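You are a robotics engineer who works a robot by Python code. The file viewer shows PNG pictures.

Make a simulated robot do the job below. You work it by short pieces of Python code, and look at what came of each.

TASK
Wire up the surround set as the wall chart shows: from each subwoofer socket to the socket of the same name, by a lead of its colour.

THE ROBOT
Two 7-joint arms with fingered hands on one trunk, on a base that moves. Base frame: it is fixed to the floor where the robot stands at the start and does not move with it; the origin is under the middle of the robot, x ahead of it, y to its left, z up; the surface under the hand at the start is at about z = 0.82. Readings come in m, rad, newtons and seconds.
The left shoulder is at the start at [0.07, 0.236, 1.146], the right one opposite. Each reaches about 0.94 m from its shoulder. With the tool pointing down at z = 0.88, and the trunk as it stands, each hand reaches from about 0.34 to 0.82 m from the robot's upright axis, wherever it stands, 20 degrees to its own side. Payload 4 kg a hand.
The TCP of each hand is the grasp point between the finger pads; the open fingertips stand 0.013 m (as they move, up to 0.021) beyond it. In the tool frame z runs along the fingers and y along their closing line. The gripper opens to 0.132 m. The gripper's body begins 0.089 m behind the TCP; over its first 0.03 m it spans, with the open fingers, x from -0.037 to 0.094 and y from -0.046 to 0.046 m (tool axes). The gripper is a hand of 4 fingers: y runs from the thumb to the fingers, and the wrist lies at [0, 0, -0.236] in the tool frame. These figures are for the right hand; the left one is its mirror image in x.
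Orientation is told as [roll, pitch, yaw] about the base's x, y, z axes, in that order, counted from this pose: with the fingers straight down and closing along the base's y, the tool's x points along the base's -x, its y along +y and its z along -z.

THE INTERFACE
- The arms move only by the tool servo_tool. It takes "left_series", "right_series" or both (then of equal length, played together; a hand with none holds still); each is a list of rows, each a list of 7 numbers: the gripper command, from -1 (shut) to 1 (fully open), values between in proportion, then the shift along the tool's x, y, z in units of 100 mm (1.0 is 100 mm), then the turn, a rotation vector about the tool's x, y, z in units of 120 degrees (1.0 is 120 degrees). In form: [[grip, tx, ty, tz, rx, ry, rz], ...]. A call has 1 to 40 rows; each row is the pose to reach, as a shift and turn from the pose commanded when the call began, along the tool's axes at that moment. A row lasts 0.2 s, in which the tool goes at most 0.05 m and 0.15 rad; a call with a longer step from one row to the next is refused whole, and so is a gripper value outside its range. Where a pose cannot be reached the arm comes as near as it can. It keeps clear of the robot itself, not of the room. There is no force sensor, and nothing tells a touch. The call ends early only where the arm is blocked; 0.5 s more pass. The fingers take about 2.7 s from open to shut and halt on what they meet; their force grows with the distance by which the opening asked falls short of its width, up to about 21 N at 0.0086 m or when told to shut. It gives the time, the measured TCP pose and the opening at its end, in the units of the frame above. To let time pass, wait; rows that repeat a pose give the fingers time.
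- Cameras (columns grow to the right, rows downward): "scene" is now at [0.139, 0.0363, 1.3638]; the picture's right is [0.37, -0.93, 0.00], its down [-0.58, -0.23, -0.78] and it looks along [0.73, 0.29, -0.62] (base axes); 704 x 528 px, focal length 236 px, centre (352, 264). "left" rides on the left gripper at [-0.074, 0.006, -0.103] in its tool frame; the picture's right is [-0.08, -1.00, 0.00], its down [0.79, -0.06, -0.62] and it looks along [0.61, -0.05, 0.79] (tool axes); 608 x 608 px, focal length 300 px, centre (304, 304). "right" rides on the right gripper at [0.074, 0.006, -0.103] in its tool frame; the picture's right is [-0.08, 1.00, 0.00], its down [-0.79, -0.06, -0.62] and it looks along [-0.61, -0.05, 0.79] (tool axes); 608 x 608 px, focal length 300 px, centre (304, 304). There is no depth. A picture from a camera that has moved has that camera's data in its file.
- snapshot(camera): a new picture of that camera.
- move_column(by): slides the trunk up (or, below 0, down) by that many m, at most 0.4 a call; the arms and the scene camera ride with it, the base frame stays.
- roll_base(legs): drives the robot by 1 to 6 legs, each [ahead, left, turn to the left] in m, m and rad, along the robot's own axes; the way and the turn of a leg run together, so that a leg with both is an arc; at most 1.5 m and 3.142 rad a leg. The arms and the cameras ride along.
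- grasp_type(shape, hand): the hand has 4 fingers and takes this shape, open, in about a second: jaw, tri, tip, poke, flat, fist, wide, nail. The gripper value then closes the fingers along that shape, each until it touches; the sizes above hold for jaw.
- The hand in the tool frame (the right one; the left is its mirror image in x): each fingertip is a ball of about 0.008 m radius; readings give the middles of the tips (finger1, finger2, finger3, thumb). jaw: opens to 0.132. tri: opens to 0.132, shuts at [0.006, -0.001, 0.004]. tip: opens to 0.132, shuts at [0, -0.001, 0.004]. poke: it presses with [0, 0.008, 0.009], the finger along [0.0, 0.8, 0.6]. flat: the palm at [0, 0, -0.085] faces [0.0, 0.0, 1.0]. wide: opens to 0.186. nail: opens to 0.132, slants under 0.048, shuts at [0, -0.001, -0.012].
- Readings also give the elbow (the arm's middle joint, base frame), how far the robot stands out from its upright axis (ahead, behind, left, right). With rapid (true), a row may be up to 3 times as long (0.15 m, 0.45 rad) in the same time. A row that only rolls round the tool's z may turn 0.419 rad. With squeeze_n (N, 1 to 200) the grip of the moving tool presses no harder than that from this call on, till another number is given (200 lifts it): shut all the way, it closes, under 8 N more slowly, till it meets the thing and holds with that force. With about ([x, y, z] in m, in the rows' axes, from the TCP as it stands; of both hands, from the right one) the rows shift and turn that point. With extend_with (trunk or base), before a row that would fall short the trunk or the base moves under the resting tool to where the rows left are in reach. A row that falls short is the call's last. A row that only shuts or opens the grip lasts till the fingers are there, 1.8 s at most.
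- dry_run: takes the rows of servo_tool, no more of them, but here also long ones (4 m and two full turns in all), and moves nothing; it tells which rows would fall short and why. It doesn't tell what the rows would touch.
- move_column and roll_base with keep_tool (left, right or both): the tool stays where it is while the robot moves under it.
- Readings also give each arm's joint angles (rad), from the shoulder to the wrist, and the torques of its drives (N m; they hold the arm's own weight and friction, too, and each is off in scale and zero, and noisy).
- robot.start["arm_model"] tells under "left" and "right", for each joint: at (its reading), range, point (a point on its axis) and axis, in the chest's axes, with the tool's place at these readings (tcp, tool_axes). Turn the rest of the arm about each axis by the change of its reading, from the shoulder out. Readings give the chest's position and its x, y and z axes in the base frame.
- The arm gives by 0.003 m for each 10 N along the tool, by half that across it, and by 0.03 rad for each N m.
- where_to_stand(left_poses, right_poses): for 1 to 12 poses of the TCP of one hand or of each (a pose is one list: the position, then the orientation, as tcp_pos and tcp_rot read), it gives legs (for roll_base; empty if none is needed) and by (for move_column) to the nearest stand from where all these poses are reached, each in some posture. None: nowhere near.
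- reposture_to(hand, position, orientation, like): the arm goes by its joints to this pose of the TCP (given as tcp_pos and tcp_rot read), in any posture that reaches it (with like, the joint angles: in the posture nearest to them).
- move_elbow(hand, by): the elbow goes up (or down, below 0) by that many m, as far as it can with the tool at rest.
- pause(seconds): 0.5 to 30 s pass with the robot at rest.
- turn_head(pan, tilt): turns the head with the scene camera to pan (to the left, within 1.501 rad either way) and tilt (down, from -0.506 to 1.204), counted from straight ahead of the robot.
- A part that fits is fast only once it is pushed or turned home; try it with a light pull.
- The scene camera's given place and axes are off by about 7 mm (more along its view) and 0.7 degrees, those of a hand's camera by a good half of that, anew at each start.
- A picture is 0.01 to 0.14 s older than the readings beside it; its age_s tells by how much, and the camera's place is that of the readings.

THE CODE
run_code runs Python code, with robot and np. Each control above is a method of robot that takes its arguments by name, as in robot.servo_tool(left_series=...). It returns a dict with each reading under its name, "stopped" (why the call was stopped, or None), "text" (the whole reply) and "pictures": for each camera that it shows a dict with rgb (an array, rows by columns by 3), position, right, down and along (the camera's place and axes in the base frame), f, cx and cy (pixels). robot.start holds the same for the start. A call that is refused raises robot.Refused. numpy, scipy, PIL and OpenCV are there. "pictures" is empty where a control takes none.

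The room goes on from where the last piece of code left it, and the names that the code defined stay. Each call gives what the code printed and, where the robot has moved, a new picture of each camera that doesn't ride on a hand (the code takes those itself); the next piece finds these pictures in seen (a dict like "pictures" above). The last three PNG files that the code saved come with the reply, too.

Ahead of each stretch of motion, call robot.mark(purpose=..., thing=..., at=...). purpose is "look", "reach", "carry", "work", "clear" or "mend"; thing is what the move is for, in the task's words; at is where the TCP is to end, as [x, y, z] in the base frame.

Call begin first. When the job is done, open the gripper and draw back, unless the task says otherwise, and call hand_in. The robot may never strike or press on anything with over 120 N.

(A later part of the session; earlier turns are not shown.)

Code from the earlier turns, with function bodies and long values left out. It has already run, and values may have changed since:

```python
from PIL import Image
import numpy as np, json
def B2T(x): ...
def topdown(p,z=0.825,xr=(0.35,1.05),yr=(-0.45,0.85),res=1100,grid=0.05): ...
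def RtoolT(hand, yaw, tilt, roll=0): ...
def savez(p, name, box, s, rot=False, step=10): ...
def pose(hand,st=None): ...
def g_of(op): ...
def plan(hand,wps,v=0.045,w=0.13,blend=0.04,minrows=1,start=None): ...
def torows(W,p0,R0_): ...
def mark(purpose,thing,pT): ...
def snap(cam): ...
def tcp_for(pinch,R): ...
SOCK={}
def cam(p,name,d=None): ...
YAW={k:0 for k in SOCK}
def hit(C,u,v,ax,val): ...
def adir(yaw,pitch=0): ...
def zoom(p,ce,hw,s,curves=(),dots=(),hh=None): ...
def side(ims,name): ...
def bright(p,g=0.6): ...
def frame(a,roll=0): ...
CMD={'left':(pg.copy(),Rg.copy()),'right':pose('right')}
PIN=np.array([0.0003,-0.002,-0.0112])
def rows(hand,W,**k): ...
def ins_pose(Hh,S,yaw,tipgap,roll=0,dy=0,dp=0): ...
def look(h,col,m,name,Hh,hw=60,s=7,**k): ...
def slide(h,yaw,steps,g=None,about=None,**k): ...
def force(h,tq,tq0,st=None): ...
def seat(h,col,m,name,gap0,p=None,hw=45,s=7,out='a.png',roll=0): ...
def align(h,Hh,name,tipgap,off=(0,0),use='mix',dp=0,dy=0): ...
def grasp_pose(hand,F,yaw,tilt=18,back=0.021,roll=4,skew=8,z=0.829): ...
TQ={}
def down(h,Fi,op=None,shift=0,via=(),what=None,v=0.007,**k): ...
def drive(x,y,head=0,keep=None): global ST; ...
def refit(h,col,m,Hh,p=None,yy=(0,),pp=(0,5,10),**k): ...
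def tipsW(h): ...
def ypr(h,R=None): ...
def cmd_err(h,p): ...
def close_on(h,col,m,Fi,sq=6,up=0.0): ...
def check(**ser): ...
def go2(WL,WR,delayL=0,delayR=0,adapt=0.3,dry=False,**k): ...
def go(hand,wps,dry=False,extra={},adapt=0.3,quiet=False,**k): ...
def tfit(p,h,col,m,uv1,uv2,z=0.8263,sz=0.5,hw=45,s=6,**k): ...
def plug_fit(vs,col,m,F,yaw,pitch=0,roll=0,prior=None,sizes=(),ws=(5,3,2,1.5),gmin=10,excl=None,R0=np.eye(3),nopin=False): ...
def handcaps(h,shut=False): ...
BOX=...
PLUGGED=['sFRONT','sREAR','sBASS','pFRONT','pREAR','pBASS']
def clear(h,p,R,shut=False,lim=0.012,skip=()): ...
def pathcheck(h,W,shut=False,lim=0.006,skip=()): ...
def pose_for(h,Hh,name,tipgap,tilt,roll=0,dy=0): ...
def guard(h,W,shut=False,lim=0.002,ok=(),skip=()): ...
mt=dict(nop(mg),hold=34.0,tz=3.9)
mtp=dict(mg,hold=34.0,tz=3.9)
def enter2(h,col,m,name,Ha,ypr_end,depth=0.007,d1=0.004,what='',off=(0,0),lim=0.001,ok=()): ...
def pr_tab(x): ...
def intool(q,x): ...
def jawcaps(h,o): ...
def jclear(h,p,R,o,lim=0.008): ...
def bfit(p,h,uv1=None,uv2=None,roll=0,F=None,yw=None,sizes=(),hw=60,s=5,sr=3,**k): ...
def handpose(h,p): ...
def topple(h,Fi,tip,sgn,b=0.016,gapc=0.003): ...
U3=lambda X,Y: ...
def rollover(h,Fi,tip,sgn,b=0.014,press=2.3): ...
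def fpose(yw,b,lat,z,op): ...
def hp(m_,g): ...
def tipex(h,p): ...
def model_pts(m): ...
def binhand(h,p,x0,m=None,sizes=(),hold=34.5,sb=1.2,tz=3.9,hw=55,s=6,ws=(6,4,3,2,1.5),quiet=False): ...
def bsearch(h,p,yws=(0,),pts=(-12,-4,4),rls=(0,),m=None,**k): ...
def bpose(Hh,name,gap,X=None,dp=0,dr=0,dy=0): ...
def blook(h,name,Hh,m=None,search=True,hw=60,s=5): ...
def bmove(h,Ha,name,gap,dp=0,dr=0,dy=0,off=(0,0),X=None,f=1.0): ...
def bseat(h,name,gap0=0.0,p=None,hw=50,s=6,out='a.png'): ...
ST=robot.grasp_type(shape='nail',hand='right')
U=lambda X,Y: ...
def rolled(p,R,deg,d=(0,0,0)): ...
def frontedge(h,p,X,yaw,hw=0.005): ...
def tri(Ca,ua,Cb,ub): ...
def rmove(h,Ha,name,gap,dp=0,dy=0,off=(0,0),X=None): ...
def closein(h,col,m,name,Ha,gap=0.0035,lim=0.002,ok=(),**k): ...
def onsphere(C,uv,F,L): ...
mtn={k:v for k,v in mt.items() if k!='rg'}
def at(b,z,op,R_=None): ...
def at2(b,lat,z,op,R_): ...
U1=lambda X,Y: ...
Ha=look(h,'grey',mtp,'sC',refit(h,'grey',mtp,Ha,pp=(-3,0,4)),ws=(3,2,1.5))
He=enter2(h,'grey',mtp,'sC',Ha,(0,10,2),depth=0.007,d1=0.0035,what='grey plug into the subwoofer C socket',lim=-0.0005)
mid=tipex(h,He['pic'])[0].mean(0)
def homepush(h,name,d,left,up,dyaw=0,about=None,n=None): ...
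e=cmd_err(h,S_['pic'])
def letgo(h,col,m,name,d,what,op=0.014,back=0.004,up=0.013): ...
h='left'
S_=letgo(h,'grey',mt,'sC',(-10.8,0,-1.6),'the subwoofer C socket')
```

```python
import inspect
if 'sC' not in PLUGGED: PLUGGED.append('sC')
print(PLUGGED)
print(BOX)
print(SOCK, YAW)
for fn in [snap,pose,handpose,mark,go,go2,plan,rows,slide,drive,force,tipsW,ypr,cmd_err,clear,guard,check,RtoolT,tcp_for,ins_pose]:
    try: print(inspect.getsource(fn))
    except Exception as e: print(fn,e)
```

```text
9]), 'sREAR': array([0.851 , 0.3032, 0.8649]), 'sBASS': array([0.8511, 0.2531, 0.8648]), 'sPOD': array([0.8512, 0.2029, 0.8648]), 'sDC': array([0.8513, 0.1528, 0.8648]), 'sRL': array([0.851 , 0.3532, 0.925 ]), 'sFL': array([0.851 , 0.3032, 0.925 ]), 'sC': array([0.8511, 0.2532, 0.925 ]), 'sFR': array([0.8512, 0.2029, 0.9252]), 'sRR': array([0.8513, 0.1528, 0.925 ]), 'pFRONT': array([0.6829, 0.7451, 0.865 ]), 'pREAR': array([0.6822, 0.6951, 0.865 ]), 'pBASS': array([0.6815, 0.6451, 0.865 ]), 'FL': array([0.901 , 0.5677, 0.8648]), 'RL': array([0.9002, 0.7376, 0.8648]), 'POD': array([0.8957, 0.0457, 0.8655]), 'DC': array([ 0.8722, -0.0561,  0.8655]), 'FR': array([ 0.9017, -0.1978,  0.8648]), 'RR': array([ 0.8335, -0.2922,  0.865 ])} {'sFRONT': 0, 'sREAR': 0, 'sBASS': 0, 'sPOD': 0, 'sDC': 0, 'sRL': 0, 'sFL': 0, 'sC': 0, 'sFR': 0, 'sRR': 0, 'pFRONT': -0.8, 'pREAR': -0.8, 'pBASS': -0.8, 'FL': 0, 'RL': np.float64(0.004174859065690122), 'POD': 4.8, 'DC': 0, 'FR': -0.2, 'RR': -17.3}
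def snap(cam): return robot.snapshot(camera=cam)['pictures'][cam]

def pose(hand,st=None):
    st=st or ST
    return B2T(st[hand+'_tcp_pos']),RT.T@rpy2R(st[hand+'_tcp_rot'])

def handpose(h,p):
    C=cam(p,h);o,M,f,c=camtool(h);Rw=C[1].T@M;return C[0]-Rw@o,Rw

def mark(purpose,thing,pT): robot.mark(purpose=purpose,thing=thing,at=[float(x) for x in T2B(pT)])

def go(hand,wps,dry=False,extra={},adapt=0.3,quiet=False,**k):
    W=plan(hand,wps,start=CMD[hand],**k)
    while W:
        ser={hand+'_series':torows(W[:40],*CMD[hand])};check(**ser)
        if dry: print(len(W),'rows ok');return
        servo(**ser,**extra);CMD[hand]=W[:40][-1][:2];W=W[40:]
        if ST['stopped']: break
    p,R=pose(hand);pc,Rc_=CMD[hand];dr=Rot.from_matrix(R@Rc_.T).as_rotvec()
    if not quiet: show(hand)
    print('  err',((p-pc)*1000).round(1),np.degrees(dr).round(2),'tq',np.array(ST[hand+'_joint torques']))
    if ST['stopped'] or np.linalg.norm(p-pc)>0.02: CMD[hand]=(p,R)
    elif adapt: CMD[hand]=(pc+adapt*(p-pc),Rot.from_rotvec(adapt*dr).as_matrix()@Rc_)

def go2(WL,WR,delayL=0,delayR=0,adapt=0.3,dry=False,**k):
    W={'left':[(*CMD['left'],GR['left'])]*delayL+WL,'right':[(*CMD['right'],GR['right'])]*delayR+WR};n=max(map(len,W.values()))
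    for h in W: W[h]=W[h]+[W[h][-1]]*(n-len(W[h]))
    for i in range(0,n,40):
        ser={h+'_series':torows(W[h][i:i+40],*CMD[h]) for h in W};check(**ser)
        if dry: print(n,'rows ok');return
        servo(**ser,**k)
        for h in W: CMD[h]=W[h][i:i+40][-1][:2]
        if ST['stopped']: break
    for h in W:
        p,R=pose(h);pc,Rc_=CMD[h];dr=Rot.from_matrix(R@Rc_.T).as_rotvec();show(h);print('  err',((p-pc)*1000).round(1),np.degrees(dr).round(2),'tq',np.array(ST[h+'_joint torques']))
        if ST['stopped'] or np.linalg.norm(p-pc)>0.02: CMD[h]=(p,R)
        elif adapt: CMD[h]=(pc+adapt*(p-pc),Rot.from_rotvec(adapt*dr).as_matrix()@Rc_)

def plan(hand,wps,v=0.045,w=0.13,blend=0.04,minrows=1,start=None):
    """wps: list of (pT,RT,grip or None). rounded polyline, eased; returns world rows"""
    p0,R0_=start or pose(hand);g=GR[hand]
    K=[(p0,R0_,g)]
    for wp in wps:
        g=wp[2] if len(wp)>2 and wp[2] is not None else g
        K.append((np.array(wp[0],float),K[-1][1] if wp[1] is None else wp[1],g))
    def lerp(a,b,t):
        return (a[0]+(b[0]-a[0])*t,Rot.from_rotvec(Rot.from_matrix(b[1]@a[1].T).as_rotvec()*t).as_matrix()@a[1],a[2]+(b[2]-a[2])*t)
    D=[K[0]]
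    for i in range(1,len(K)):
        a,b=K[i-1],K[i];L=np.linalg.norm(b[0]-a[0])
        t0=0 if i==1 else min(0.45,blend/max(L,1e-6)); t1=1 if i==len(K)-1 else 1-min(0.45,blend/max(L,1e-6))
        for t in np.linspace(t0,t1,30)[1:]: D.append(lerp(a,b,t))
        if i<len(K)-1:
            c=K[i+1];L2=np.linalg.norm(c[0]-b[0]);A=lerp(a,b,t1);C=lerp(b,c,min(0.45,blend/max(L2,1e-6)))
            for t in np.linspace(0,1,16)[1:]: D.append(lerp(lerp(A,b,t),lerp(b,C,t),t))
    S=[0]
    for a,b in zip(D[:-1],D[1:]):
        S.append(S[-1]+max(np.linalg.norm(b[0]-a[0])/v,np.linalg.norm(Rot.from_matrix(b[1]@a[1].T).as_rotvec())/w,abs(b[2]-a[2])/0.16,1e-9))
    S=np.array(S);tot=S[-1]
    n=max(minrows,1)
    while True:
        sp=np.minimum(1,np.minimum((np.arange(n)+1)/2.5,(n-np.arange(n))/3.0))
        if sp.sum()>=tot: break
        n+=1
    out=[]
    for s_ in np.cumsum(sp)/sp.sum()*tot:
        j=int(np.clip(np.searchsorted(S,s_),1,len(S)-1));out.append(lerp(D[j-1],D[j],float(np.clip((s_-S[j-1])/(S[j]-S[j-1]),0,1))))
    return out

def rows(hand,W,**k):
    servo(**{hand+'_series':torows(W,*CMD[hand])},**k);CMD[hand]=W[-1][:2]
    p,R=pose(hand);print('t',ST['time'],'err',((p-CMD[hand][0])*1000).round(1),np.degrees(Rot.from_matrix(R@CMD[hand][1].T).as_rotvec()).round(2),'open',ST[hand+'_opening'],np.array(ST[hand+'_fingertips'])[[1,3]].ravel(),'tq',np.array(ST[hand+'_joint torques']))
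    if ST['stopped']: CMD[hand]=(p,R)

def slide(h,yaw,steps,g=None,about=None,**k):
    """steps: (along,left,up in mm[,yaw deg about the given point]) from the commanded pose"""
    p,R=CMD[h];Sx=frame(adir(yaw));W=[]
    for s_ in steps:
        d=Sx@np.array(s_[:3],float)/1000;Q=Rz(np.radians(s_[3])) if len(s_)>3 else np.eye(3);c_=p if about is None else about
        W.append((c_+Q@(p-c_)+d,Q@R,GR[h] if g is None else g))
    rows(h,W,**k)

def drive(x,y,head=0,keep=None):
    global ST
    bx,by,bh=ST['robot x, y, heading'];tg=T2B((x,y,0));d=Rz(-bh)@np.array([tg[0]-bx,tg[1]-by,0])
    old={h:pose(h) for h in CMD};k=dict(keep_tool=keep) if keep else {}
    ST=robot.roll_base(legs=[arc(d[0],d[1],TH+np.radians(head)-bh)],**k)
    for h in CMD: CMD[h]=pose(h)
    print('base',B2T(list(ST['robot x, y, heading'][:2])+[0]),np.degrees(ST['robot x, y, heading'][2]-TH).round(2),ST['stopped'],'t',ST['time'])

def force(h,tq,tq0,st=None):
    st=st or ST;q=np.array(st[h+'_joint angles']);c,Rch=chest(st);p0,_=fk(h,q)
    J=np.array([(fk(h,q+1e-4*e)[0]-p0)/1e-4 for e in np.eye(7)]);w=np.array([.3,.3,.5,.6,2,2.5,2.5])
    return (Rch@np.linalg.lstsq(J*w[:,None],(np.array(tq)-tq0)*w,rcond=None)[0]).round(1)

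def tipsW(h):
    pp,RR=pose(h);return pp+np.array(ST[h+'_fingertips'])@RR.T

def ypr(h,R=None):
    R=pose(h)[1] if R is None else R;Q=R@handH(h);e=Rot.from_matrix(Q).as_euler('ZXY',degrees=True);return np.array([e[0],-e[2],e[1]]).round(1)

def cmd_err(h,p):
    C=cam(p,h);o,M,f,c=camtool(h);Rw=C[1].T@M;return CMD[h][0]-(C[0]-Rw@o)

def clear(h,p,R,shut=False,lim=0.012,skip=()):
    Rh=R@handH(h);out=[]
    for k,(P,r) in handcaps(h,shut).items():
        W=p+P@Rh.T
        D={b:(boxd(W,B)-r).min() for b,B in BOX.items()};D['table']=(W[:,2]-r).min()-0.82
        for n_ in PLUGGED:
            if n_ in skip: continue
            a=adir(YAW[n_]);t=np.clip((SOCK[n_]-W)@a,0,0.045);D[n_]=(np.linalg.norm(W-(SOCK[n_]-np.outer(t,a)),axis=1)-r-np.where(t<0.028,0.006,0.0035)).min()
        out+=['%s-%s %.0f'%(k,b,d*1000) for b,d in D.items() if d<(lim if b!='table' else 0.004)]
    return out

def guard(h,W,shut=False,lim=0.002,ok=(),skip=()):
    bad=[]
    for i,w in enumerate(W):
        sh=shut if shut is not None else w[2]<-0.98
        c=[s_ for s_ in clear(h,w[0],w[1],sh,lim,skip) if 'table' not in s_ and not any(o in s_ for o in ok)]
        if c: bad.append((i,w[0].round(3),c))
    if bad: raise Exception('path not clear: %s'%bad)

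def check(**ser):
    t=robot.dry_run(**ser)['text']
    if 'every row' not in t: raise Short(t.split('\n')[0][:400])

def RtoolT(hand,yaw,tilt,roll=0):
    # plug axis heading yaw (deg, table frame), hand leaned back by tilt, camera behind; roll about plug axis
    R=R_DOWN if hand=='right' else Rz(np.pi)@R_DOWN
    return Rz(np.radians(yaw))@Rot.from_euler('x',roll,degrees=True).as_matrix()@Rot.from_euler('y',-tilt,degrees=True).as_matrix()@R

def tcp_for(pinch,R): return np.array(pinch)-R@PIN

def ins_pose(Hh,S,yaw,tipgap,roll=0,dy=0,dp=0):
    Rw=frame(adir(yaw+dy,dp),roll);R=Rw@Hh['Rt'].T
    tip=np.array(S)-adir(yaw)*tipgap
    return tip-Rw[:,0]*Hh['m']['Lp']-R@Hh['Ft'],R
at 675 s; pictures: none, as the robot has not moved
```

```python
print(BOX)
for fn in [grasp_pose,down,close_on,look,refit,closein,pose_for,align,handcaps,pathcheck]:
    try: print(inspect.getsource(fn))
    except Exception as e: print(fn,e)
ps=snap('scene');pl=snap('left');pr=snap('right')
topdown(ps,xr=(0.38,1.03),yr=(-0.42,0.5),res=1400).save('a.png')
side([Image.fromarray(bright(q,0.8)['rgb']).rotate(180) for q in (pl,pr)],'b.png')
Image.fromarray(np.asarray(ps['rgb']).astype(np.uint8)).resize((1408,1056),Image.BICUBIC).save('c.png')
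```

```text
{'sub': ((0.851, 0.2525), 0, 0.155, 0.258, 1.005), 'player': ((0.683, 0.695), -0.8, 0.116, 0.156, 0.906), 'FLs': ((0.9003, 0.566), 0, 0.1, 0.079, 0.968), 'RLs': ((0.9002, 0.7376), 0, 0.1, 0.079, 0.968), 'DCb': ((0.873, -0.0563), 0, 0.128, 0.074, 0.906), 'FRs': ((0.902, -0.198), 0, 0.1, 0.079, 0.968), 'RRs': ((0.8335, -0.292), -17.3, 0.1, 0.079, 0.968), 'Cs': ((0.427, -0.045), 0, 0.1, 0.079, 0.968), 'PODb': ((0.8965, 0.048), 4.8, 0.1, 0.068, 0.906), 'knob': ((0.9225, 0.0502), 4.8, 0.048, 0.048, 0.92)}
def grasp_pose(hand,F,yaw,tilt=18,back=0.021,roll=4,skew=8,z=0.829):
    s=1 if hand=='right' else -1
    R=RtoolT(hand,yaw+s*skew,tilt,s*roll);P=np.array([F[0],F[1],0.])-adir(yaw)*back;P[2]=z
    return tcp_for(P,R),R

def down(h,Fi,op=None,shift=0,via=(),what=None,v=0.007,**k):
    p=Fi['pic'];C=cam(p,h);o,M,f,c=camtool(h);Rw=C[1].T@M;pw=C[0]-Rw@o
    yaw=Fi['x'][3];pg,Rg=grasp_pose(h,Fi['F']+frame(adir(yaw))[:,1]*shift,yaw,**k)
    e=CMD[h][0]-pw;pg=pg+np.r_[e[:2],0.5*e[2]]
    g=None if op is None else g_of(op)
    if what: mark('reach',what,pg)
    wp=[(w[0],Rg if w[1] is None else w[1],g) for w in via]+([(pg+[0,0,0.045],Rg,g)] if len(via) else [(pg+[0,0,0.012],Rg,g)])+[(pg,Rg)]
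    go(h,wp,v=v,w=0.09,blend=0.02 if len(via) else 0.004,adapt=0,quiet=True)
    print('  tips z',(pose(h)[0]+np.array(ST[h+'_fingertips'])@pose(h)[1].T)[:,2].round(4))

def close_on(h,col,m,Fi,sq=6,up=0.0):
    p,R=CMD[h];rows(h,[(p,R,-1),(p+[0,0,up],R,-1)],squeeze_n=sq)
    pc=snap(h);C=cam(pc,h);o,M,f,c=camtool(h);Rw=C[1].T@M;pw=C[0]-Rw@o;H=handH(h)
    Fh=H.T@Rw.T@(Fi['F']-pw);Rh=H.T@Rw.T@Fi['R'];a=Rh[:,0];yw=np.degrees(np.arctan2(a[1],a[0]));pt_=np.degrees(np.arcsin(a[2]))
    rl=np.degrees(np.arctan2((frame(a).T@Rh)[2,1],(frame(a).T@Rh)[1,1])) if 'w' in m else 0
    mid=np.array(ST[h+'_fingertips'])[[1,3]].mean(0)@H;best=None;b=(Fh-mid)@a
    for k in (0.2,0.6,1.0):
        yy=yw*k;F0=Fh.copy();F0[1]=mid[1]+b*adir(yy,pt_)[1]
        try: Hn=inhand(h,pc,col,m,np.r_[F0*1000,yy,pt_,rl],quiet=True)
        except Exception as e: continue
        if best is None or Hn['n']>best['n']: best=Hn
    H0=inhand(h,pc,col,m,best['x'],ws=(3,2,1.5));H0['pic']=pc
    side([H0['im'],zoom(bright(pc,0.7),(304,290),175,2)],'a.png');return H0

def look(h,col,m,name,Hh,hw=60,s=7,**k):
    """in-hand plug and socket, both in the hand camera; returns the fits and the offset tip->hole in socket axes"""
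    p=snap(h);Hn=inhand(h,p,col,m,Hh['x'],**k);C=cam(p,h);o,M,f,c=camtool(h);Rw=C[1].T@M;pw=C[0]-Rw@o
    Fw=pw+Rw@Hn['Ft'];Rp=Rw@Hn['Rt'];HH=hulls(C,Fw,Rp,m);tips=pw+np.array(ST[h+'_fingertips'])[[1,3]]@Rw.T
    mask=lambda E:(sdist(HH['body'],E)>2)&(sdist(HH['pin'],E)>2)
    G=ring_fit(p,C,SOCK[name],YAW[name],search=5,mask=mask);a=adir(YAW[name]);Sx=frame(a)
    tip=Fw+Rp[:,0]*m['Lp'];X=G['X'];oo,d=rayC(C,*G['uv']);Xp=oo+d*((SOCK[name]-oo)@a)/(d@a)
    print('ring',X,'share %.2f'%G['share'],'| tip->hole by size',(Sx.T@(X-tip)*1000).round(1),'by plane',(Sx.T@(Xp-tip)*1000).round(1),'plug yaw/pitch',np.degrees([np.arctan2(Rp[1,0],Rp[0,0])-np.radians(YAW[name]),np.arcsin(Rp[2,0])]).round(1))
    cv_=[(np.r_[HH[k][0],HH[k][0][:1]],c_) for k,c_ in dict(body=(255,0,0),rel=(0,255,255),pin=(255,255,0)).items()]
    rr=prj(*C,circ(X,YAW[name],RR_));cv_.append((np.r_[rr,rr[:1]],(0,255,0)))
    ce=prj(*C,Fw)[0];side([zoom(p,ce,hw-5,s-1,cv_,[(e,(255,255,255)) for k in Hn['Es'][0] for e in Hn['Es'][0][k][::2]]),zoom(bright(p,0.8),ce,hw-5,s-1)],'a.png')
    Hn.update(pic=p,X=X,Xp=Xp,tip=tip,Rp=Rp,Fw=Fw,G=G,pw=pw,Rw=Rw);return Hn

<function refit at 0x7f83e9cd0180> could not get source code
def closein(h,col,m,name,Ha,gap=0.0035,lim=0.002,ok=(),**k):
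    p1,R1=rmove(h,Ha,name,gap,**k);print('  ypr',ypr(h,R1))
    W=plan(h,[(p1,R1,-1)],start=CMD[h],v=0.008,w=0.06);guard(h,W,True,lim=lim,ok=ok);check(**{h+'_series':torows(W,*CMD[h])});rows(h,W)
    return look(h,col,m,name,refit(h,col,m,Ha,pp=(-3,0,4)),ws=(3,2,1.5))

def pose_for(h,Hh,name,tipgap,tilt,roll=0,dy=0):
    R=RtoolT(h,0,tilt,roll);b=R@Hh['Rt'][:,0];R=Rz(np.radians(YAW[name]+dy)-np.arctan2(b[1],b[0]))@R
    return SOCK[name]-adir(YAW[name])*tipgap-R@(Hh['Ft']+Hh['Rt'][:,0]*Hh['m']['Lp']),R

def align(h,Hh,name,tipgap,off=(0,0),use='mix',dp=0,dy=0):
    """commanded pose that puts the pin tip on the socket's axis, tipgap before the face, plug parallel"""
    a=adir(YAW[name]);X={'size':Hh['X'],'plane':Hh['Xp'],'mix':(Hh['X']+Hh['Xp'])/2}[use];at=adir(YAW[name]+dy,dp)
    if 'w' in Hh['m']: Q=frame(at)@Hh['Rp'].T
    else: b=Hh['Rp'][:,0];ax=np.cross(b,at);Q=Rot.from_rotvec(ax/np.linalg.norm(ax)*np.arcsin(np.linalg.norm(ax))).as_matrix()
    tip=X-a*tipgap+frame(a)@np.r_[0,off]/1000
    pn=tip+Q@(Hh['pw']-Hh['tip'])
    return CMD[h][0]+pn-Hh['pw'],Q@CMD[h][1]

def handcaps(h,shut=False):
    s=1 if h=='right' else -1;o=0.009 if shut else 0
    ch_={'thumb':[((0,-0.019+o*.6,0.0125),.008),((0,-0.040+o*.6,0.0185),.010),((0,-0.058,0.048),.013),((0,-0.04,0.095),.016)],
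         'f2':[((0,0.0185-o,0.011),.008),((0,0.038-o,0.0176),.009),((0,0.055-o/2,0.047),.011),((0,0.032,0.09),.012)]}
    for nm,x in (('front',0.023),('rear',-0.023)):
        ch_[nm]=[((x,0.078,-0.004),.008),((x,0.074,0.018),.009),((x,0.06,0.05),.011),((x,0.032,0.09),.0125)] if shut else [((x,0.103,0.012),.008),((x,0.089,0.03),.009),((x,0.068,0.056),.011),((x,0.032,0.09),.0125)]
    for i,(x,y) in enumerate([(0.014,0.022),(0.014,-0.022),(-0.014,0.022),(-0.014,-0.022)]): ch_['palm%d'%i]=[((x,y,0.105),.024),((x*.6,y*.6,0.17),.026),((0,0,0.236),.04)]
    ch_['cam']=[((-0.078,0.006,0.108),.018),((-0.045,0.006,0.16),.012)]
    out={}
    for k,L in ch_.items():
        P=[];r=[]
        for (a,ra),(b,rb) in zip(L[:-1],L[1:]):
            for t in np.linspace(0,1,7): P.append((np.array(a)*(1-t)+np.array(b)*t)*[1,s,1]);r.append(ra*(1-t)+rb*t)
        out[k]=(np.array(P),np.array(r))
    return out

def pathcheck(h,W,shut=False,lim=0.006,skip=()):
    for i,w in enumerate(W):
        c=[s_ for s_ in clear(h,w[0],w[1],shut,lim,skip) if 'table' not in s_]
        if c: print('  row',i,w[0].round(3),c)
at 675 s; pictures: a.png, b.png, c.png
```

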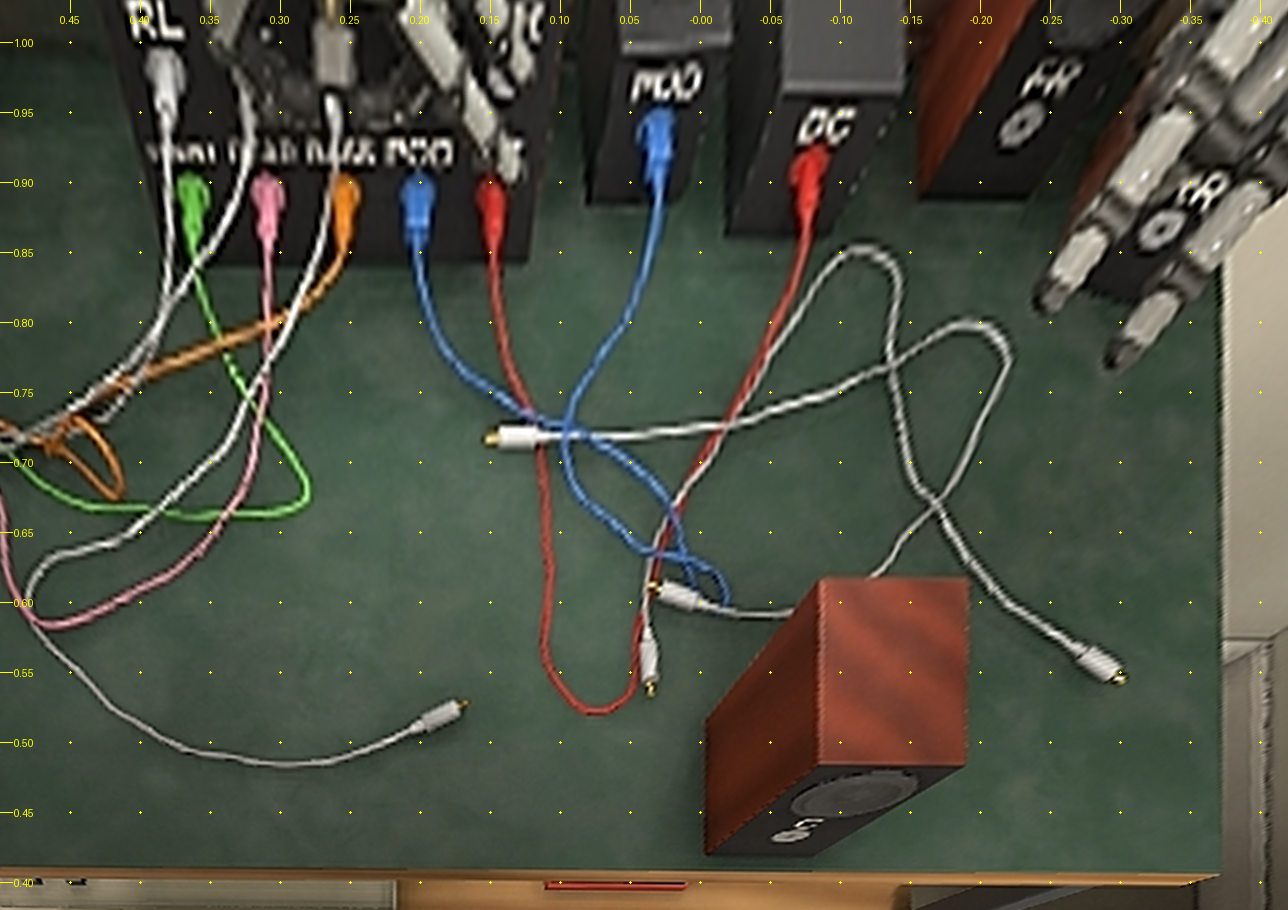

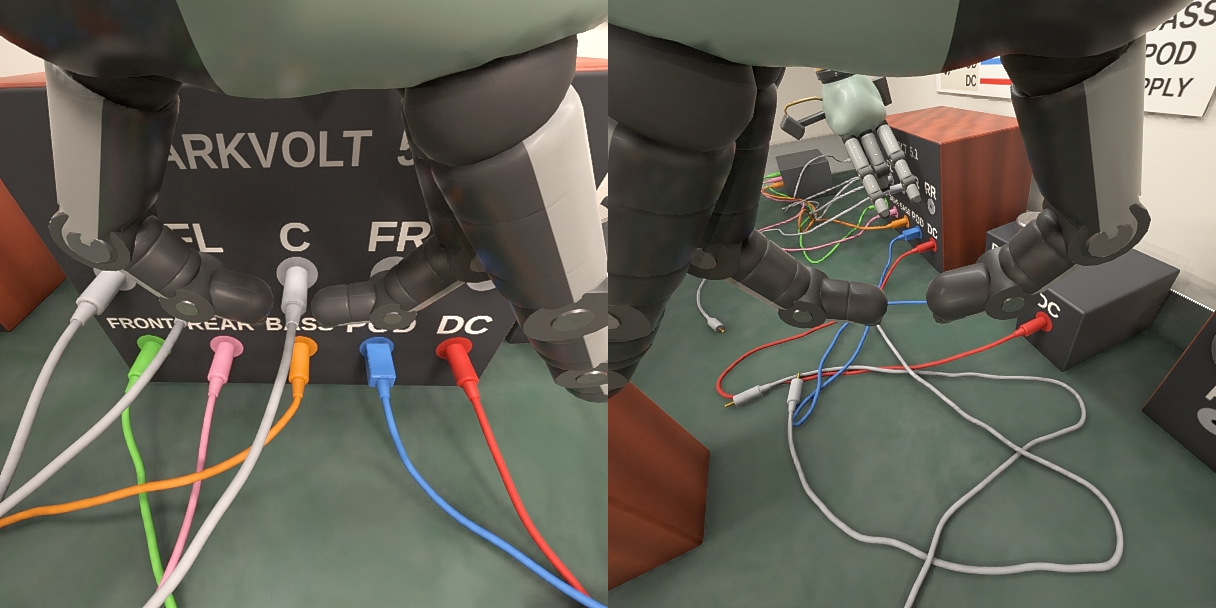

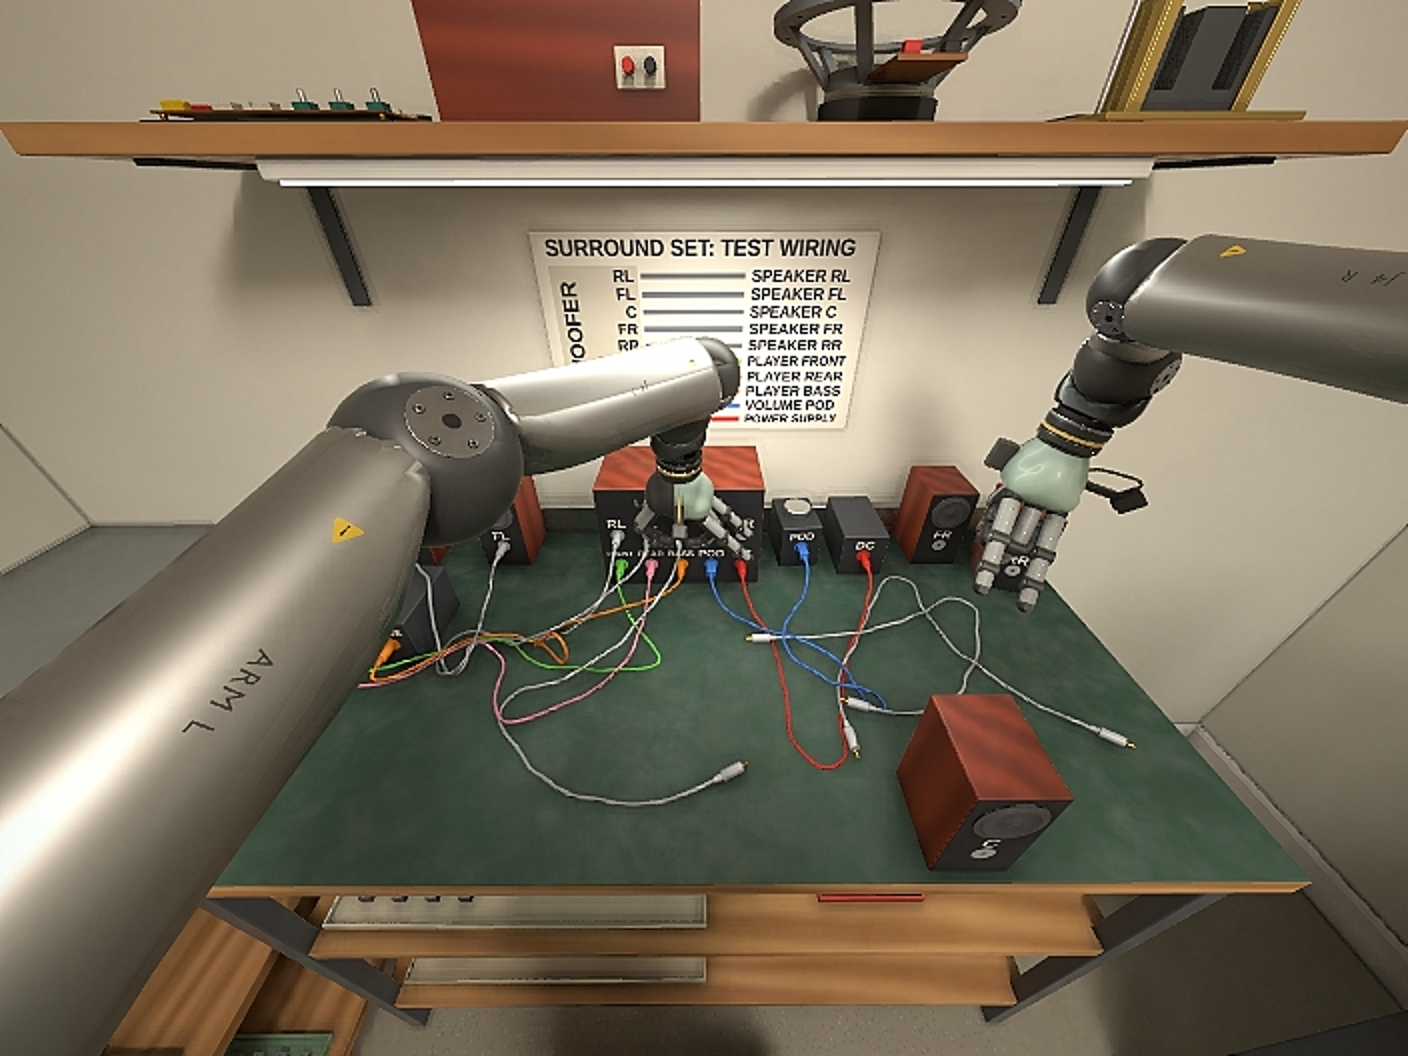

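```python
zoom(bright(pr,0.8),(410,250),125,5).save('a.png')
savez(ps,'b.png',(350,290,480,400),9)
print(mt,mtn,PIN)
print(pose('left'),ypr('left'),pose('right'),ypr('right'))
print(ST['left_joint angles'],ST['right_joint angles'])
```

```text
{'r': 0.00605, 'L': 0.0263, 'r1': 0.0041, 'r2': 0.0029, 'L2': 0.0099, 'rp': 0.00135, 'Lp': 0.011, 'rg': 0.0006, 'hold': 34.0, 'tz': 3.9} {'r': 0.00605, 'L': 0.0263, 'r1': 0.0041, 'r2': 0.0029, 'L2': 0.0099, 'rp': 0.00135, 'Lp': 0.011, 'hold': 34.0, 'tz': 3.9} [ 0.0003 -0.002  -0.0112]
(array([0.8115, 0.2514, 0.9301]), array([[ 0.9847, -0.0352,  0.1705],
       [-0.0411, -0.9987,  0.0309],
       [ 0.1692, -0.0374, -0.9849]])) [-2.   9.7  2.1] (array([ 0.6991, -0.131 ,  1.0094]), array([[-0.3519, -0.936 ,  0.0062],
       [-0.9123,  0.3444,  0.2215],
       [-0.2094,  0.0723, -0.9751]])) [69.8 12.1  4.1]
[1.913, -0.162, -2.262, 0.702, -1.223, 0.625, 0.883] [2.244, 0.668, -2.325, 1.232, -1.351, 0.775, -0.747]
at 675 s; pictures: a.png, b.png
```

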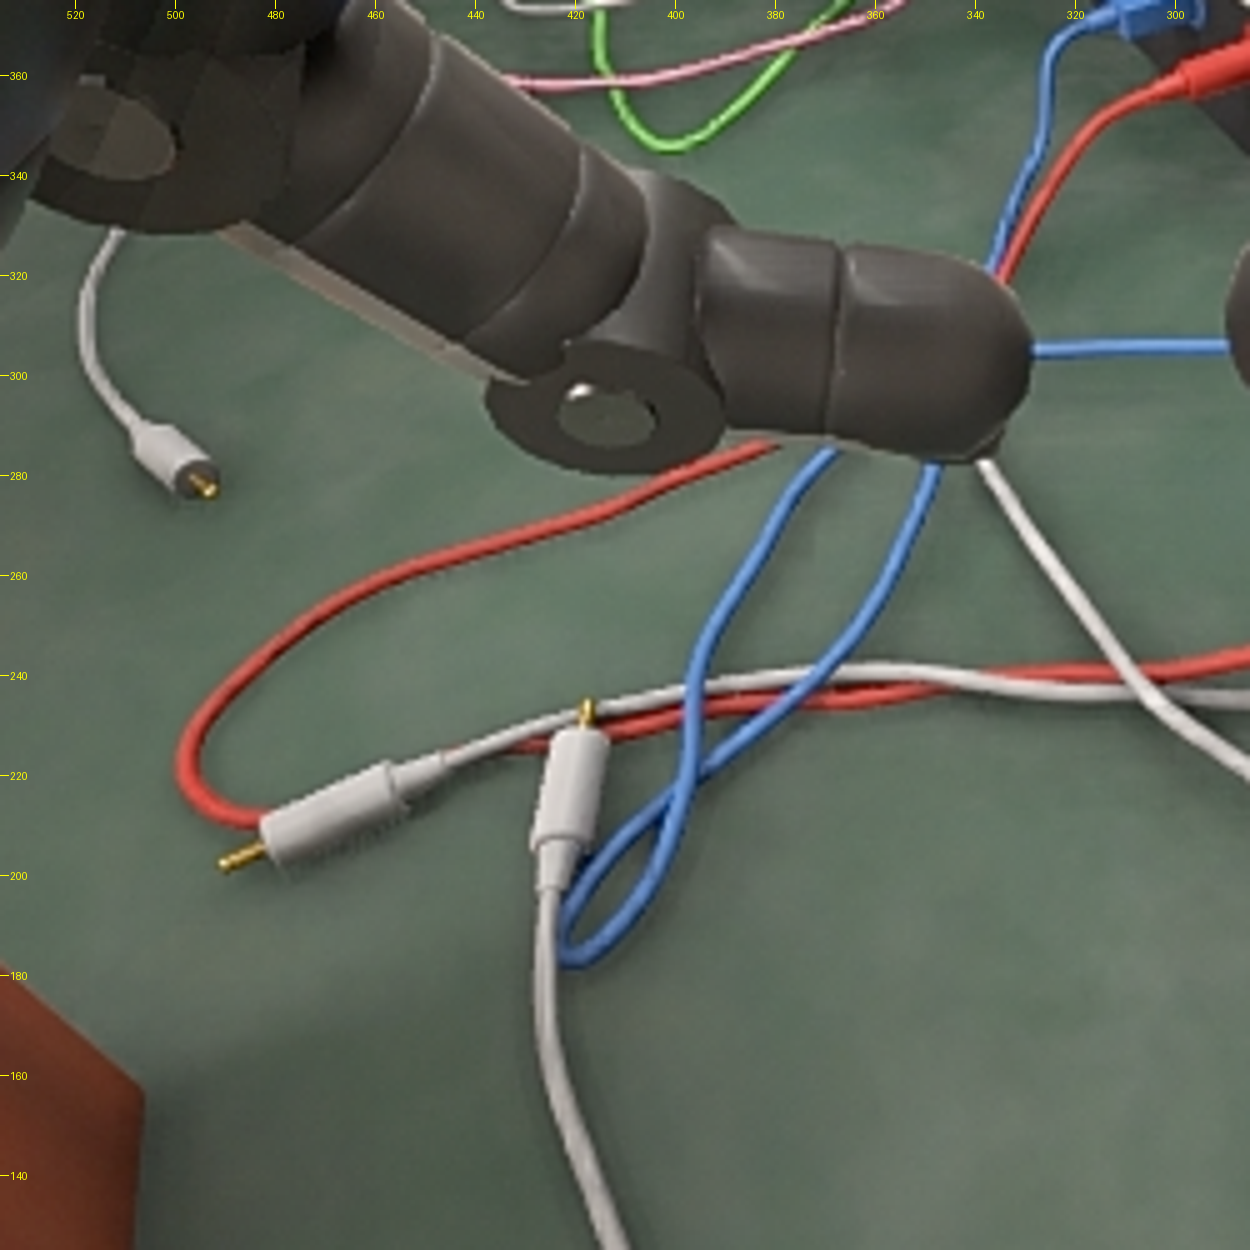

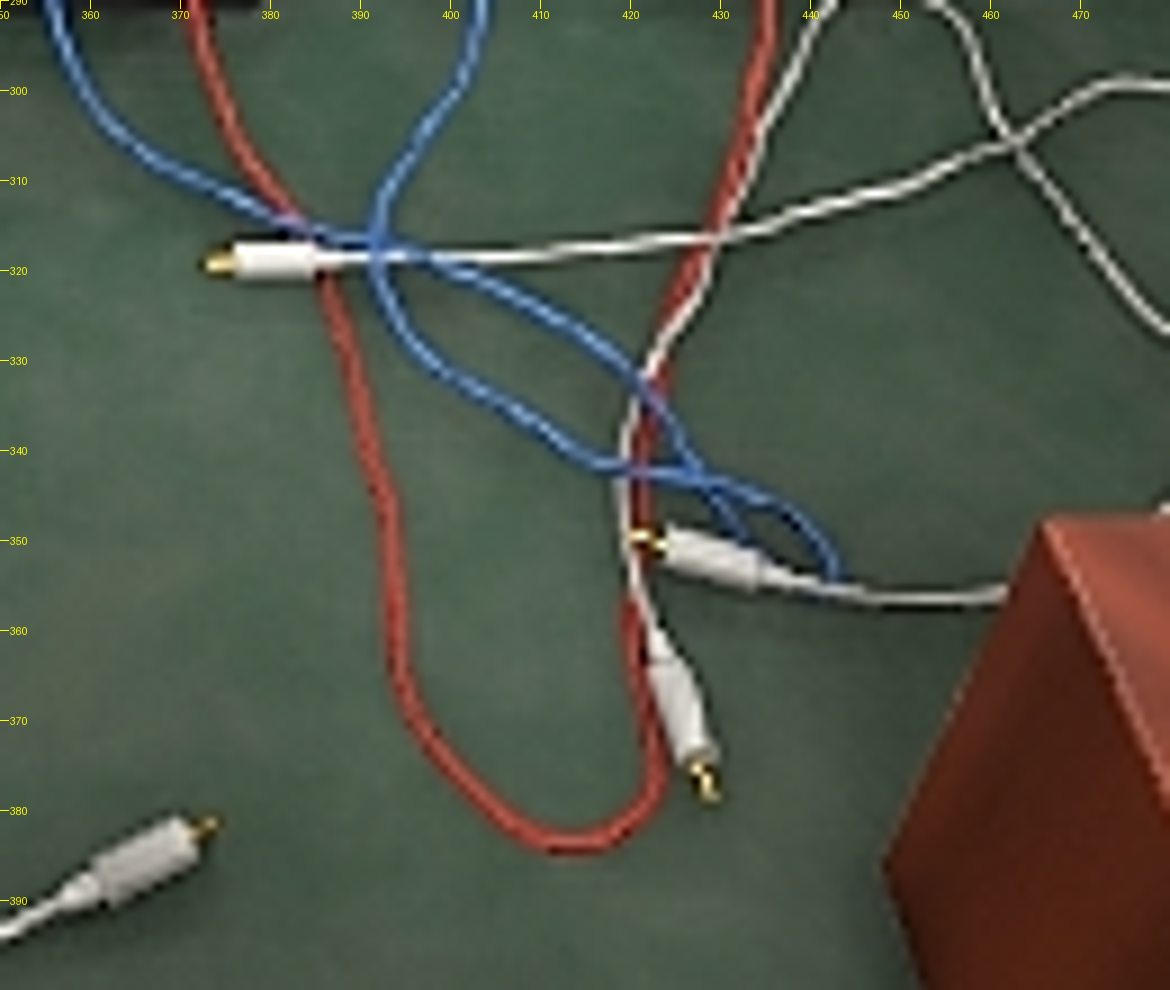

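```python
Cs_=cam(ps,'scene')
for n_,uv in dict(G4aF=(376,318.9),G4aR=(385,318.6),G5aF=(427.3,374.5),G5aR=(424,363),G4bF=(424,350.3),G4bR=(434,353.2)).items(): print(n_,hit(Cs_,*uv,2,0.8265).round(4))
def reach(h,p,R,g=None):
    W=plan(h,[(p,R,g)],start=CMD[h],v=0.05,w=0.15)
    t=robot.dry_run(**{h+'_series':torows(W[-40:] if len(W)>40 else W,*CMD[h])})['text'];return t.split('\n')[0][:300]
for nm,tl,rl in (('sFR',8,12),('sFR',16,12),('sRR',8,12)):
    R=RtoolT('right',0,tl,rl);p=tcp_for(SOCK[nm]+[-0.028,0,0.004],R);print(nm,tl,reach('right',p,R));p=tcp_for(SOCK[nm]+[-0.0335,0,0.004],R);print(clear('right',p,R,True,0.008),clear('right',p,R,False,0.008))
for yw in (100,140,170,190):
    R=RtoolT('right',yw,15,4);p=tcp_for((0.57,0.04,0.83),R);print(yw,reach('right',p,R),clear('right',p,R,False,0.008))
print([j['range'] for j in robot.start['arm_model']['right']['joints']] if 'joints' in robot.start['arm_model']['right'] else robot.start['arm_model']['right'])
```

```text
G4aF [0.7245 0.1435 0.8265]
G4aR [0.7256 0.1163 0.8265]
G5aF [0.5506 0.0348 0.8265]
G5aR [0.5806 0.0353 0.8265]
G4bF [0.6168 0.0262 0.8265]
G4bR [0.6082 0.0023 0.8265]
sFR 8 right hand would fall short: row 8, 9, 10 (row 8: the arm would meet the other arm; short by 0.007 m and 0.017 rad; another posture of the arm reaches the last pose; with extend_with the robot looks for a place from which the rows are in reach)
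['front-sub 0', 'front-sFL 8'] ['front-sub 2']
sFR 16 right hand would fall short: row 9, 10, 11 (row 9: the arm would meet the other arm; short by 0.013 m and 0.035 rad; another posture of the arm reaches the last pose; with extend_with the robot looks for a place from which the rows are in reach)
['front-sub -1', 'rear-sFL 7'] ['front-sub 3']
sRR 8 every row is in reach
['front-sub 0', 'front-sC 8'] ['front-sub 2']
100 every row is in reach ['thumb-table 2', 'f2-table 3', 'rear-Cs -11']
140 every row is in reach ['thumb-table 2', 'f2-Cs 4', 'f2-table 3', 'front-Cs -28', 'rear-Cs -16']
170 every row is in reach ['thumb-table 2', 'f2-table 3', 'front-Cs -5']
190 every row is in reach ['thumb-table 2', 'f2-table 3']
{'at': [2.63143, 0.0267, -1.83731, 1.50971, -1.46049, 1.06867, 1.3919], 'range': [[-1.15192, 2.96706], [-0.40143, 2.56563], [-2.56563, 2.56563], [0.03491, 2.51327], [-1.46608, 1.46608], [-2.00713, 2.00713], [-3.00197, 3.00197]], 'point': [[0.0675, -0.1641, 0.0002], [0.0675, -0.2373, 0.0], [0.1182, -0.2403, 0.0911], [0.244, -0.2168, 0.3001], [0.335, 0.0497, 0.3136], [0.4028, 0.0375, 0.276], [0.403, 0.0376, 0.221]], 'axis': [[0.0, -1.0, -0.0016], [0.8737, 0.0008, -0.4865], [0.4863, -0.0281, 0.8734], [-0.8394, 0.2625, 0.4758], [0.4706, -0.087, 0.8781], [0.1778, 0.9841, 0.0022], [0.0036, 0.0016, -1.0]], 'slides': [False, False, False, False, False, False, False], 'tcp': [0.4037, 0.0379, 0.0397], 'tool_axes': [[-1.0, -0.0002, -0.0036], [-0.0002, 1.0, 0.0016], [0.0036, 0.0016, -1.0]]}
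at 675 s; pictures: scene
```

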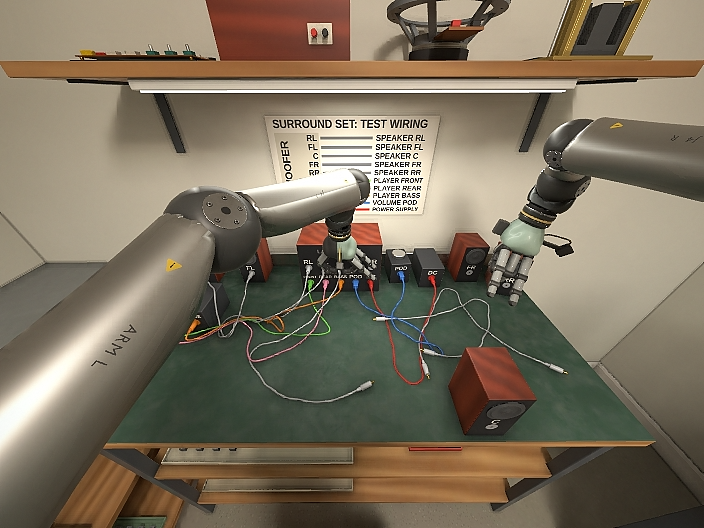

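```python
pL,RL_=CMD['left']
WL=plan('left',[(pL+[-0.03,0.004,0.035],RL_),((0.70,0.33,1.03),RtoolT('left',-15,12,0)),((0.62,0.42,1.03),RtoolT('left',-30,15,-4))],start=CMD['left'],v=0.04,blend=0.03)
guard('left',WL,False,0.001)
F4=np.array([0.7235,0.1440,0.8265])
pg,Rg=grasp_pose('right',F4,92,tilt=15,back=0.011,roll=0,skew=6)
WR=plan('right',[(pg+[0,-0.05,0.10],Rg,g_of(0.016)),(pg+[0,0,0.035],Rg)],start=CMD['right'],v=0.04)
guard('right',WR,False,0.004)
print(len(WL),len(WR))
mark('reach','grey lead for FR',pg)
go2(WL,WR,delayR=4)
h='right';pr=snap(h);Image.fromarray(bright(pr,0.8)['rgb']).rotate(180).resize((1216,1216),Image.BICUBIC).save('a.png')
```

```text
10 10
left t 678.5 p [0.6187 0.4207 1.0323] open 0.015 q [ 2.37  0.81 -2.04  1.96 -1.22  0.44  0.67] elb [0.36 0.69 1.33] stopped None
  err [-1.3  0.7  2.3] [-0.03  0.03 -0.07] tq [15.92 -5.15  8.32 -4.6   0.33  0.07 -0.01]
right t 678.5 p [0.7212 0.134  0.8521] open 0.0156 q [ 1.86  0.31 -2.11  1.27 -0.99  0.56 -0.66] elb [ 0.49 -0.1   1.23] stopped None
  err [-0.3 -1.9 -1.2] [-0.01  0.17  0.23] tq [23.76  1.37  7.38 -4.7   0.11  0.08  0.1 ]
at 679 s; pictures: scene, a.png
```

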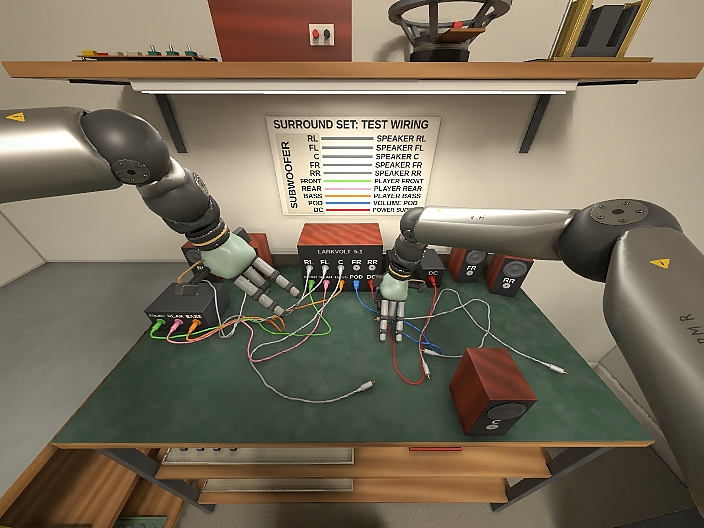

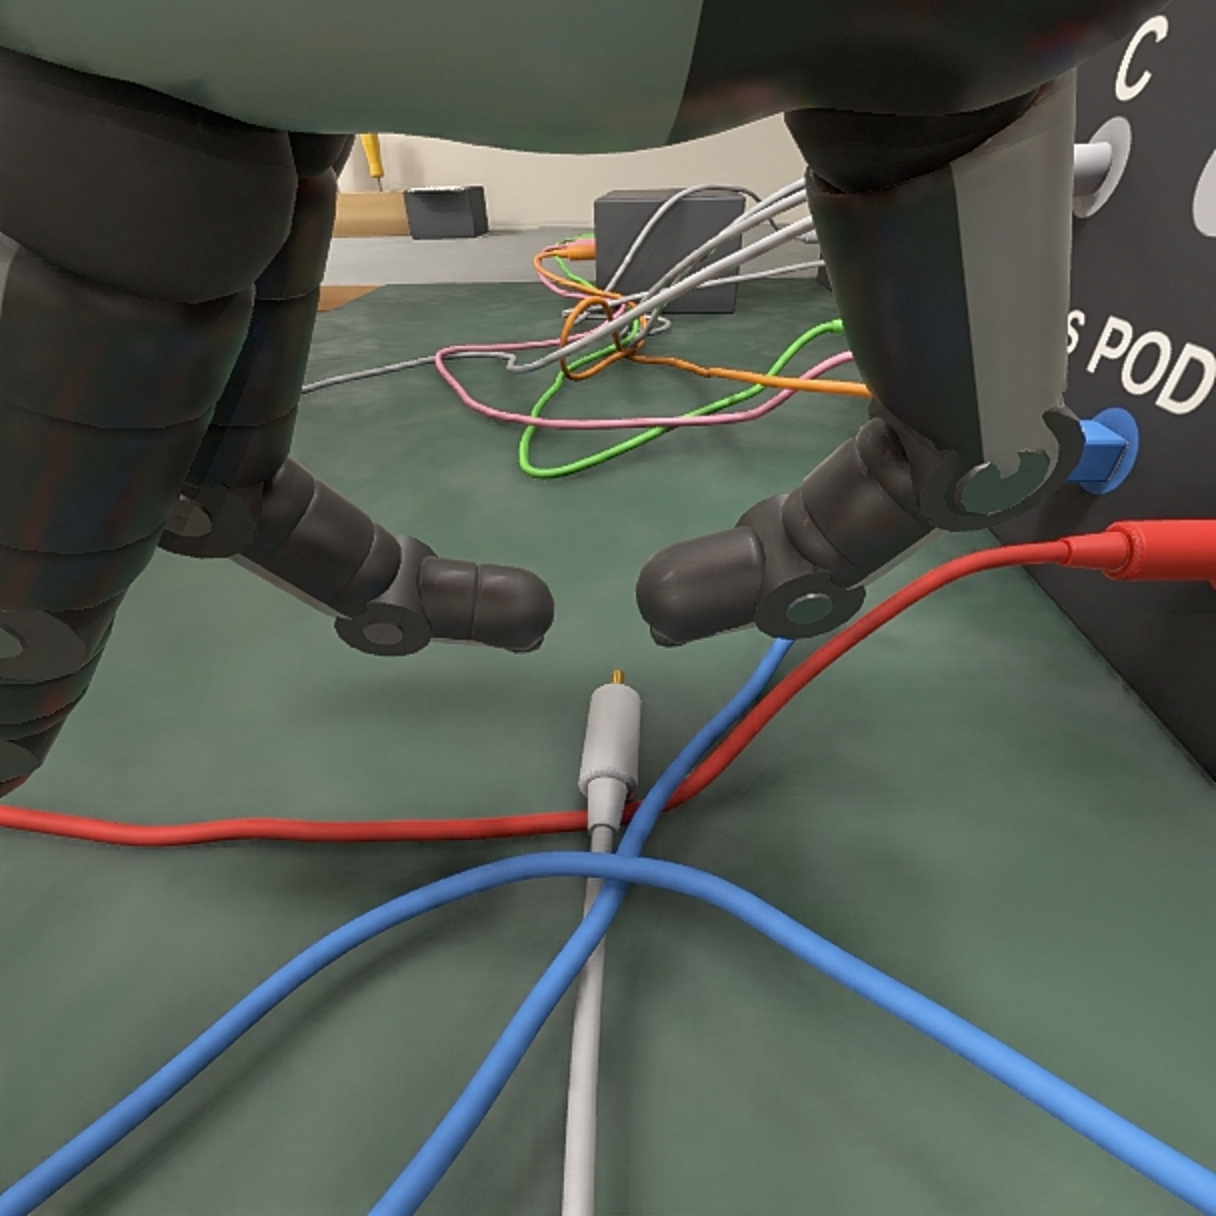

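```python
h='right';C=cam(pr,h)
Fi=tfit(pr,h,'grey',mtn,U(617,700),U(607,785),z=0.827,sz=1.0);Fi['im'].save('a.png')
for n_,pts in dict(blue=[(780,650),(740,705),(700,745),(660,795),(630,850)],red=[(900,610),(820,660),(760,725),(700,785),(560,825),(400,830)]).items():
    for z in (0.823,0.83): print(n_,z,[hit(C,*U(*q),2,z)[:2].round(3).tolist() for q in pts])
print(tipsW(h))
```

```text
grey [724.1 143.  826.8  89.4  -1.7  -0. ] 155 161
blue 0.823 [[0.768, 0.168], [0.755, 0.146], [0.744, 0.133], [0.735, 0.119], [0.729, 0.106]]
blue 0.83 [[0.765, 0.159], [0.753, 0.14], [0.743, 0.127], [0.735, 0.114], [0.729, 0.102]]
red 0.823 [[0.806, 0.187], [0.778, 0.164], [0.759, 0.14], [0.743, 0.122], [0.714, 0.111], [0.682, 0.108]]
red 0.83 [[0.801, 0.178], [0.775, 0.156], [0.757, 0.134], [0.743, 0.117], [0.715, 0.106], [0.685, 0.104]]
[[0.6243 0.0948 0.8571]
 [0.7052 0.1291 0.8621]
 [0.6173 0.1377 0.8702]
 [0.7383 0.1329 0.8648]]
at 679 s; pictures: a.png
```

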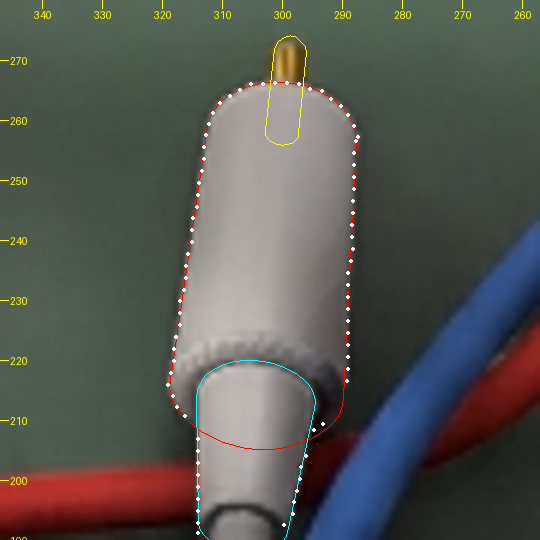

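```python
down(h,Fi,op=0.017,shift=0.0008,what='grey lead for FR',tilt=15,back=0.008,roll=-2,skew=6,z=0.8298)
pr=snap(h);tips,ex=tipex(h,pr)
F2=plug_fit([(pr,cam(pr,h))],'grey',mtn,Fi['F'],Fi['x'][3],excl=ex,prior=lambda x:[(x[2]-826.8)/1,x[4]/4,x[5]],ws=(4,3,2,1.5));F2['pic']=pr
print(F2['x'].round(1),F2['n'],F2['N'],((tips-F2['F'])@F2['R']*1000).round(1))
zoom(bright(pr,0.8),(304,290),150,4).save('a.png')
```

```text
err [0.6 0.4 4.8] [-0.33  1.2   0.2 ] tq [16.59  0.01  4.23 -1.7  -0.7   0.34 -0.02]
  tips z [0.83   0.8335 0.84   0.8365]
[725.1 144.6 826.8  85.8  -0.3  -0. ] 39 71 [[-10.2  18.9   8. ]
 [ -4.8 -14.8  11.1]]
at 680 s; pictures: scene, a.png
```

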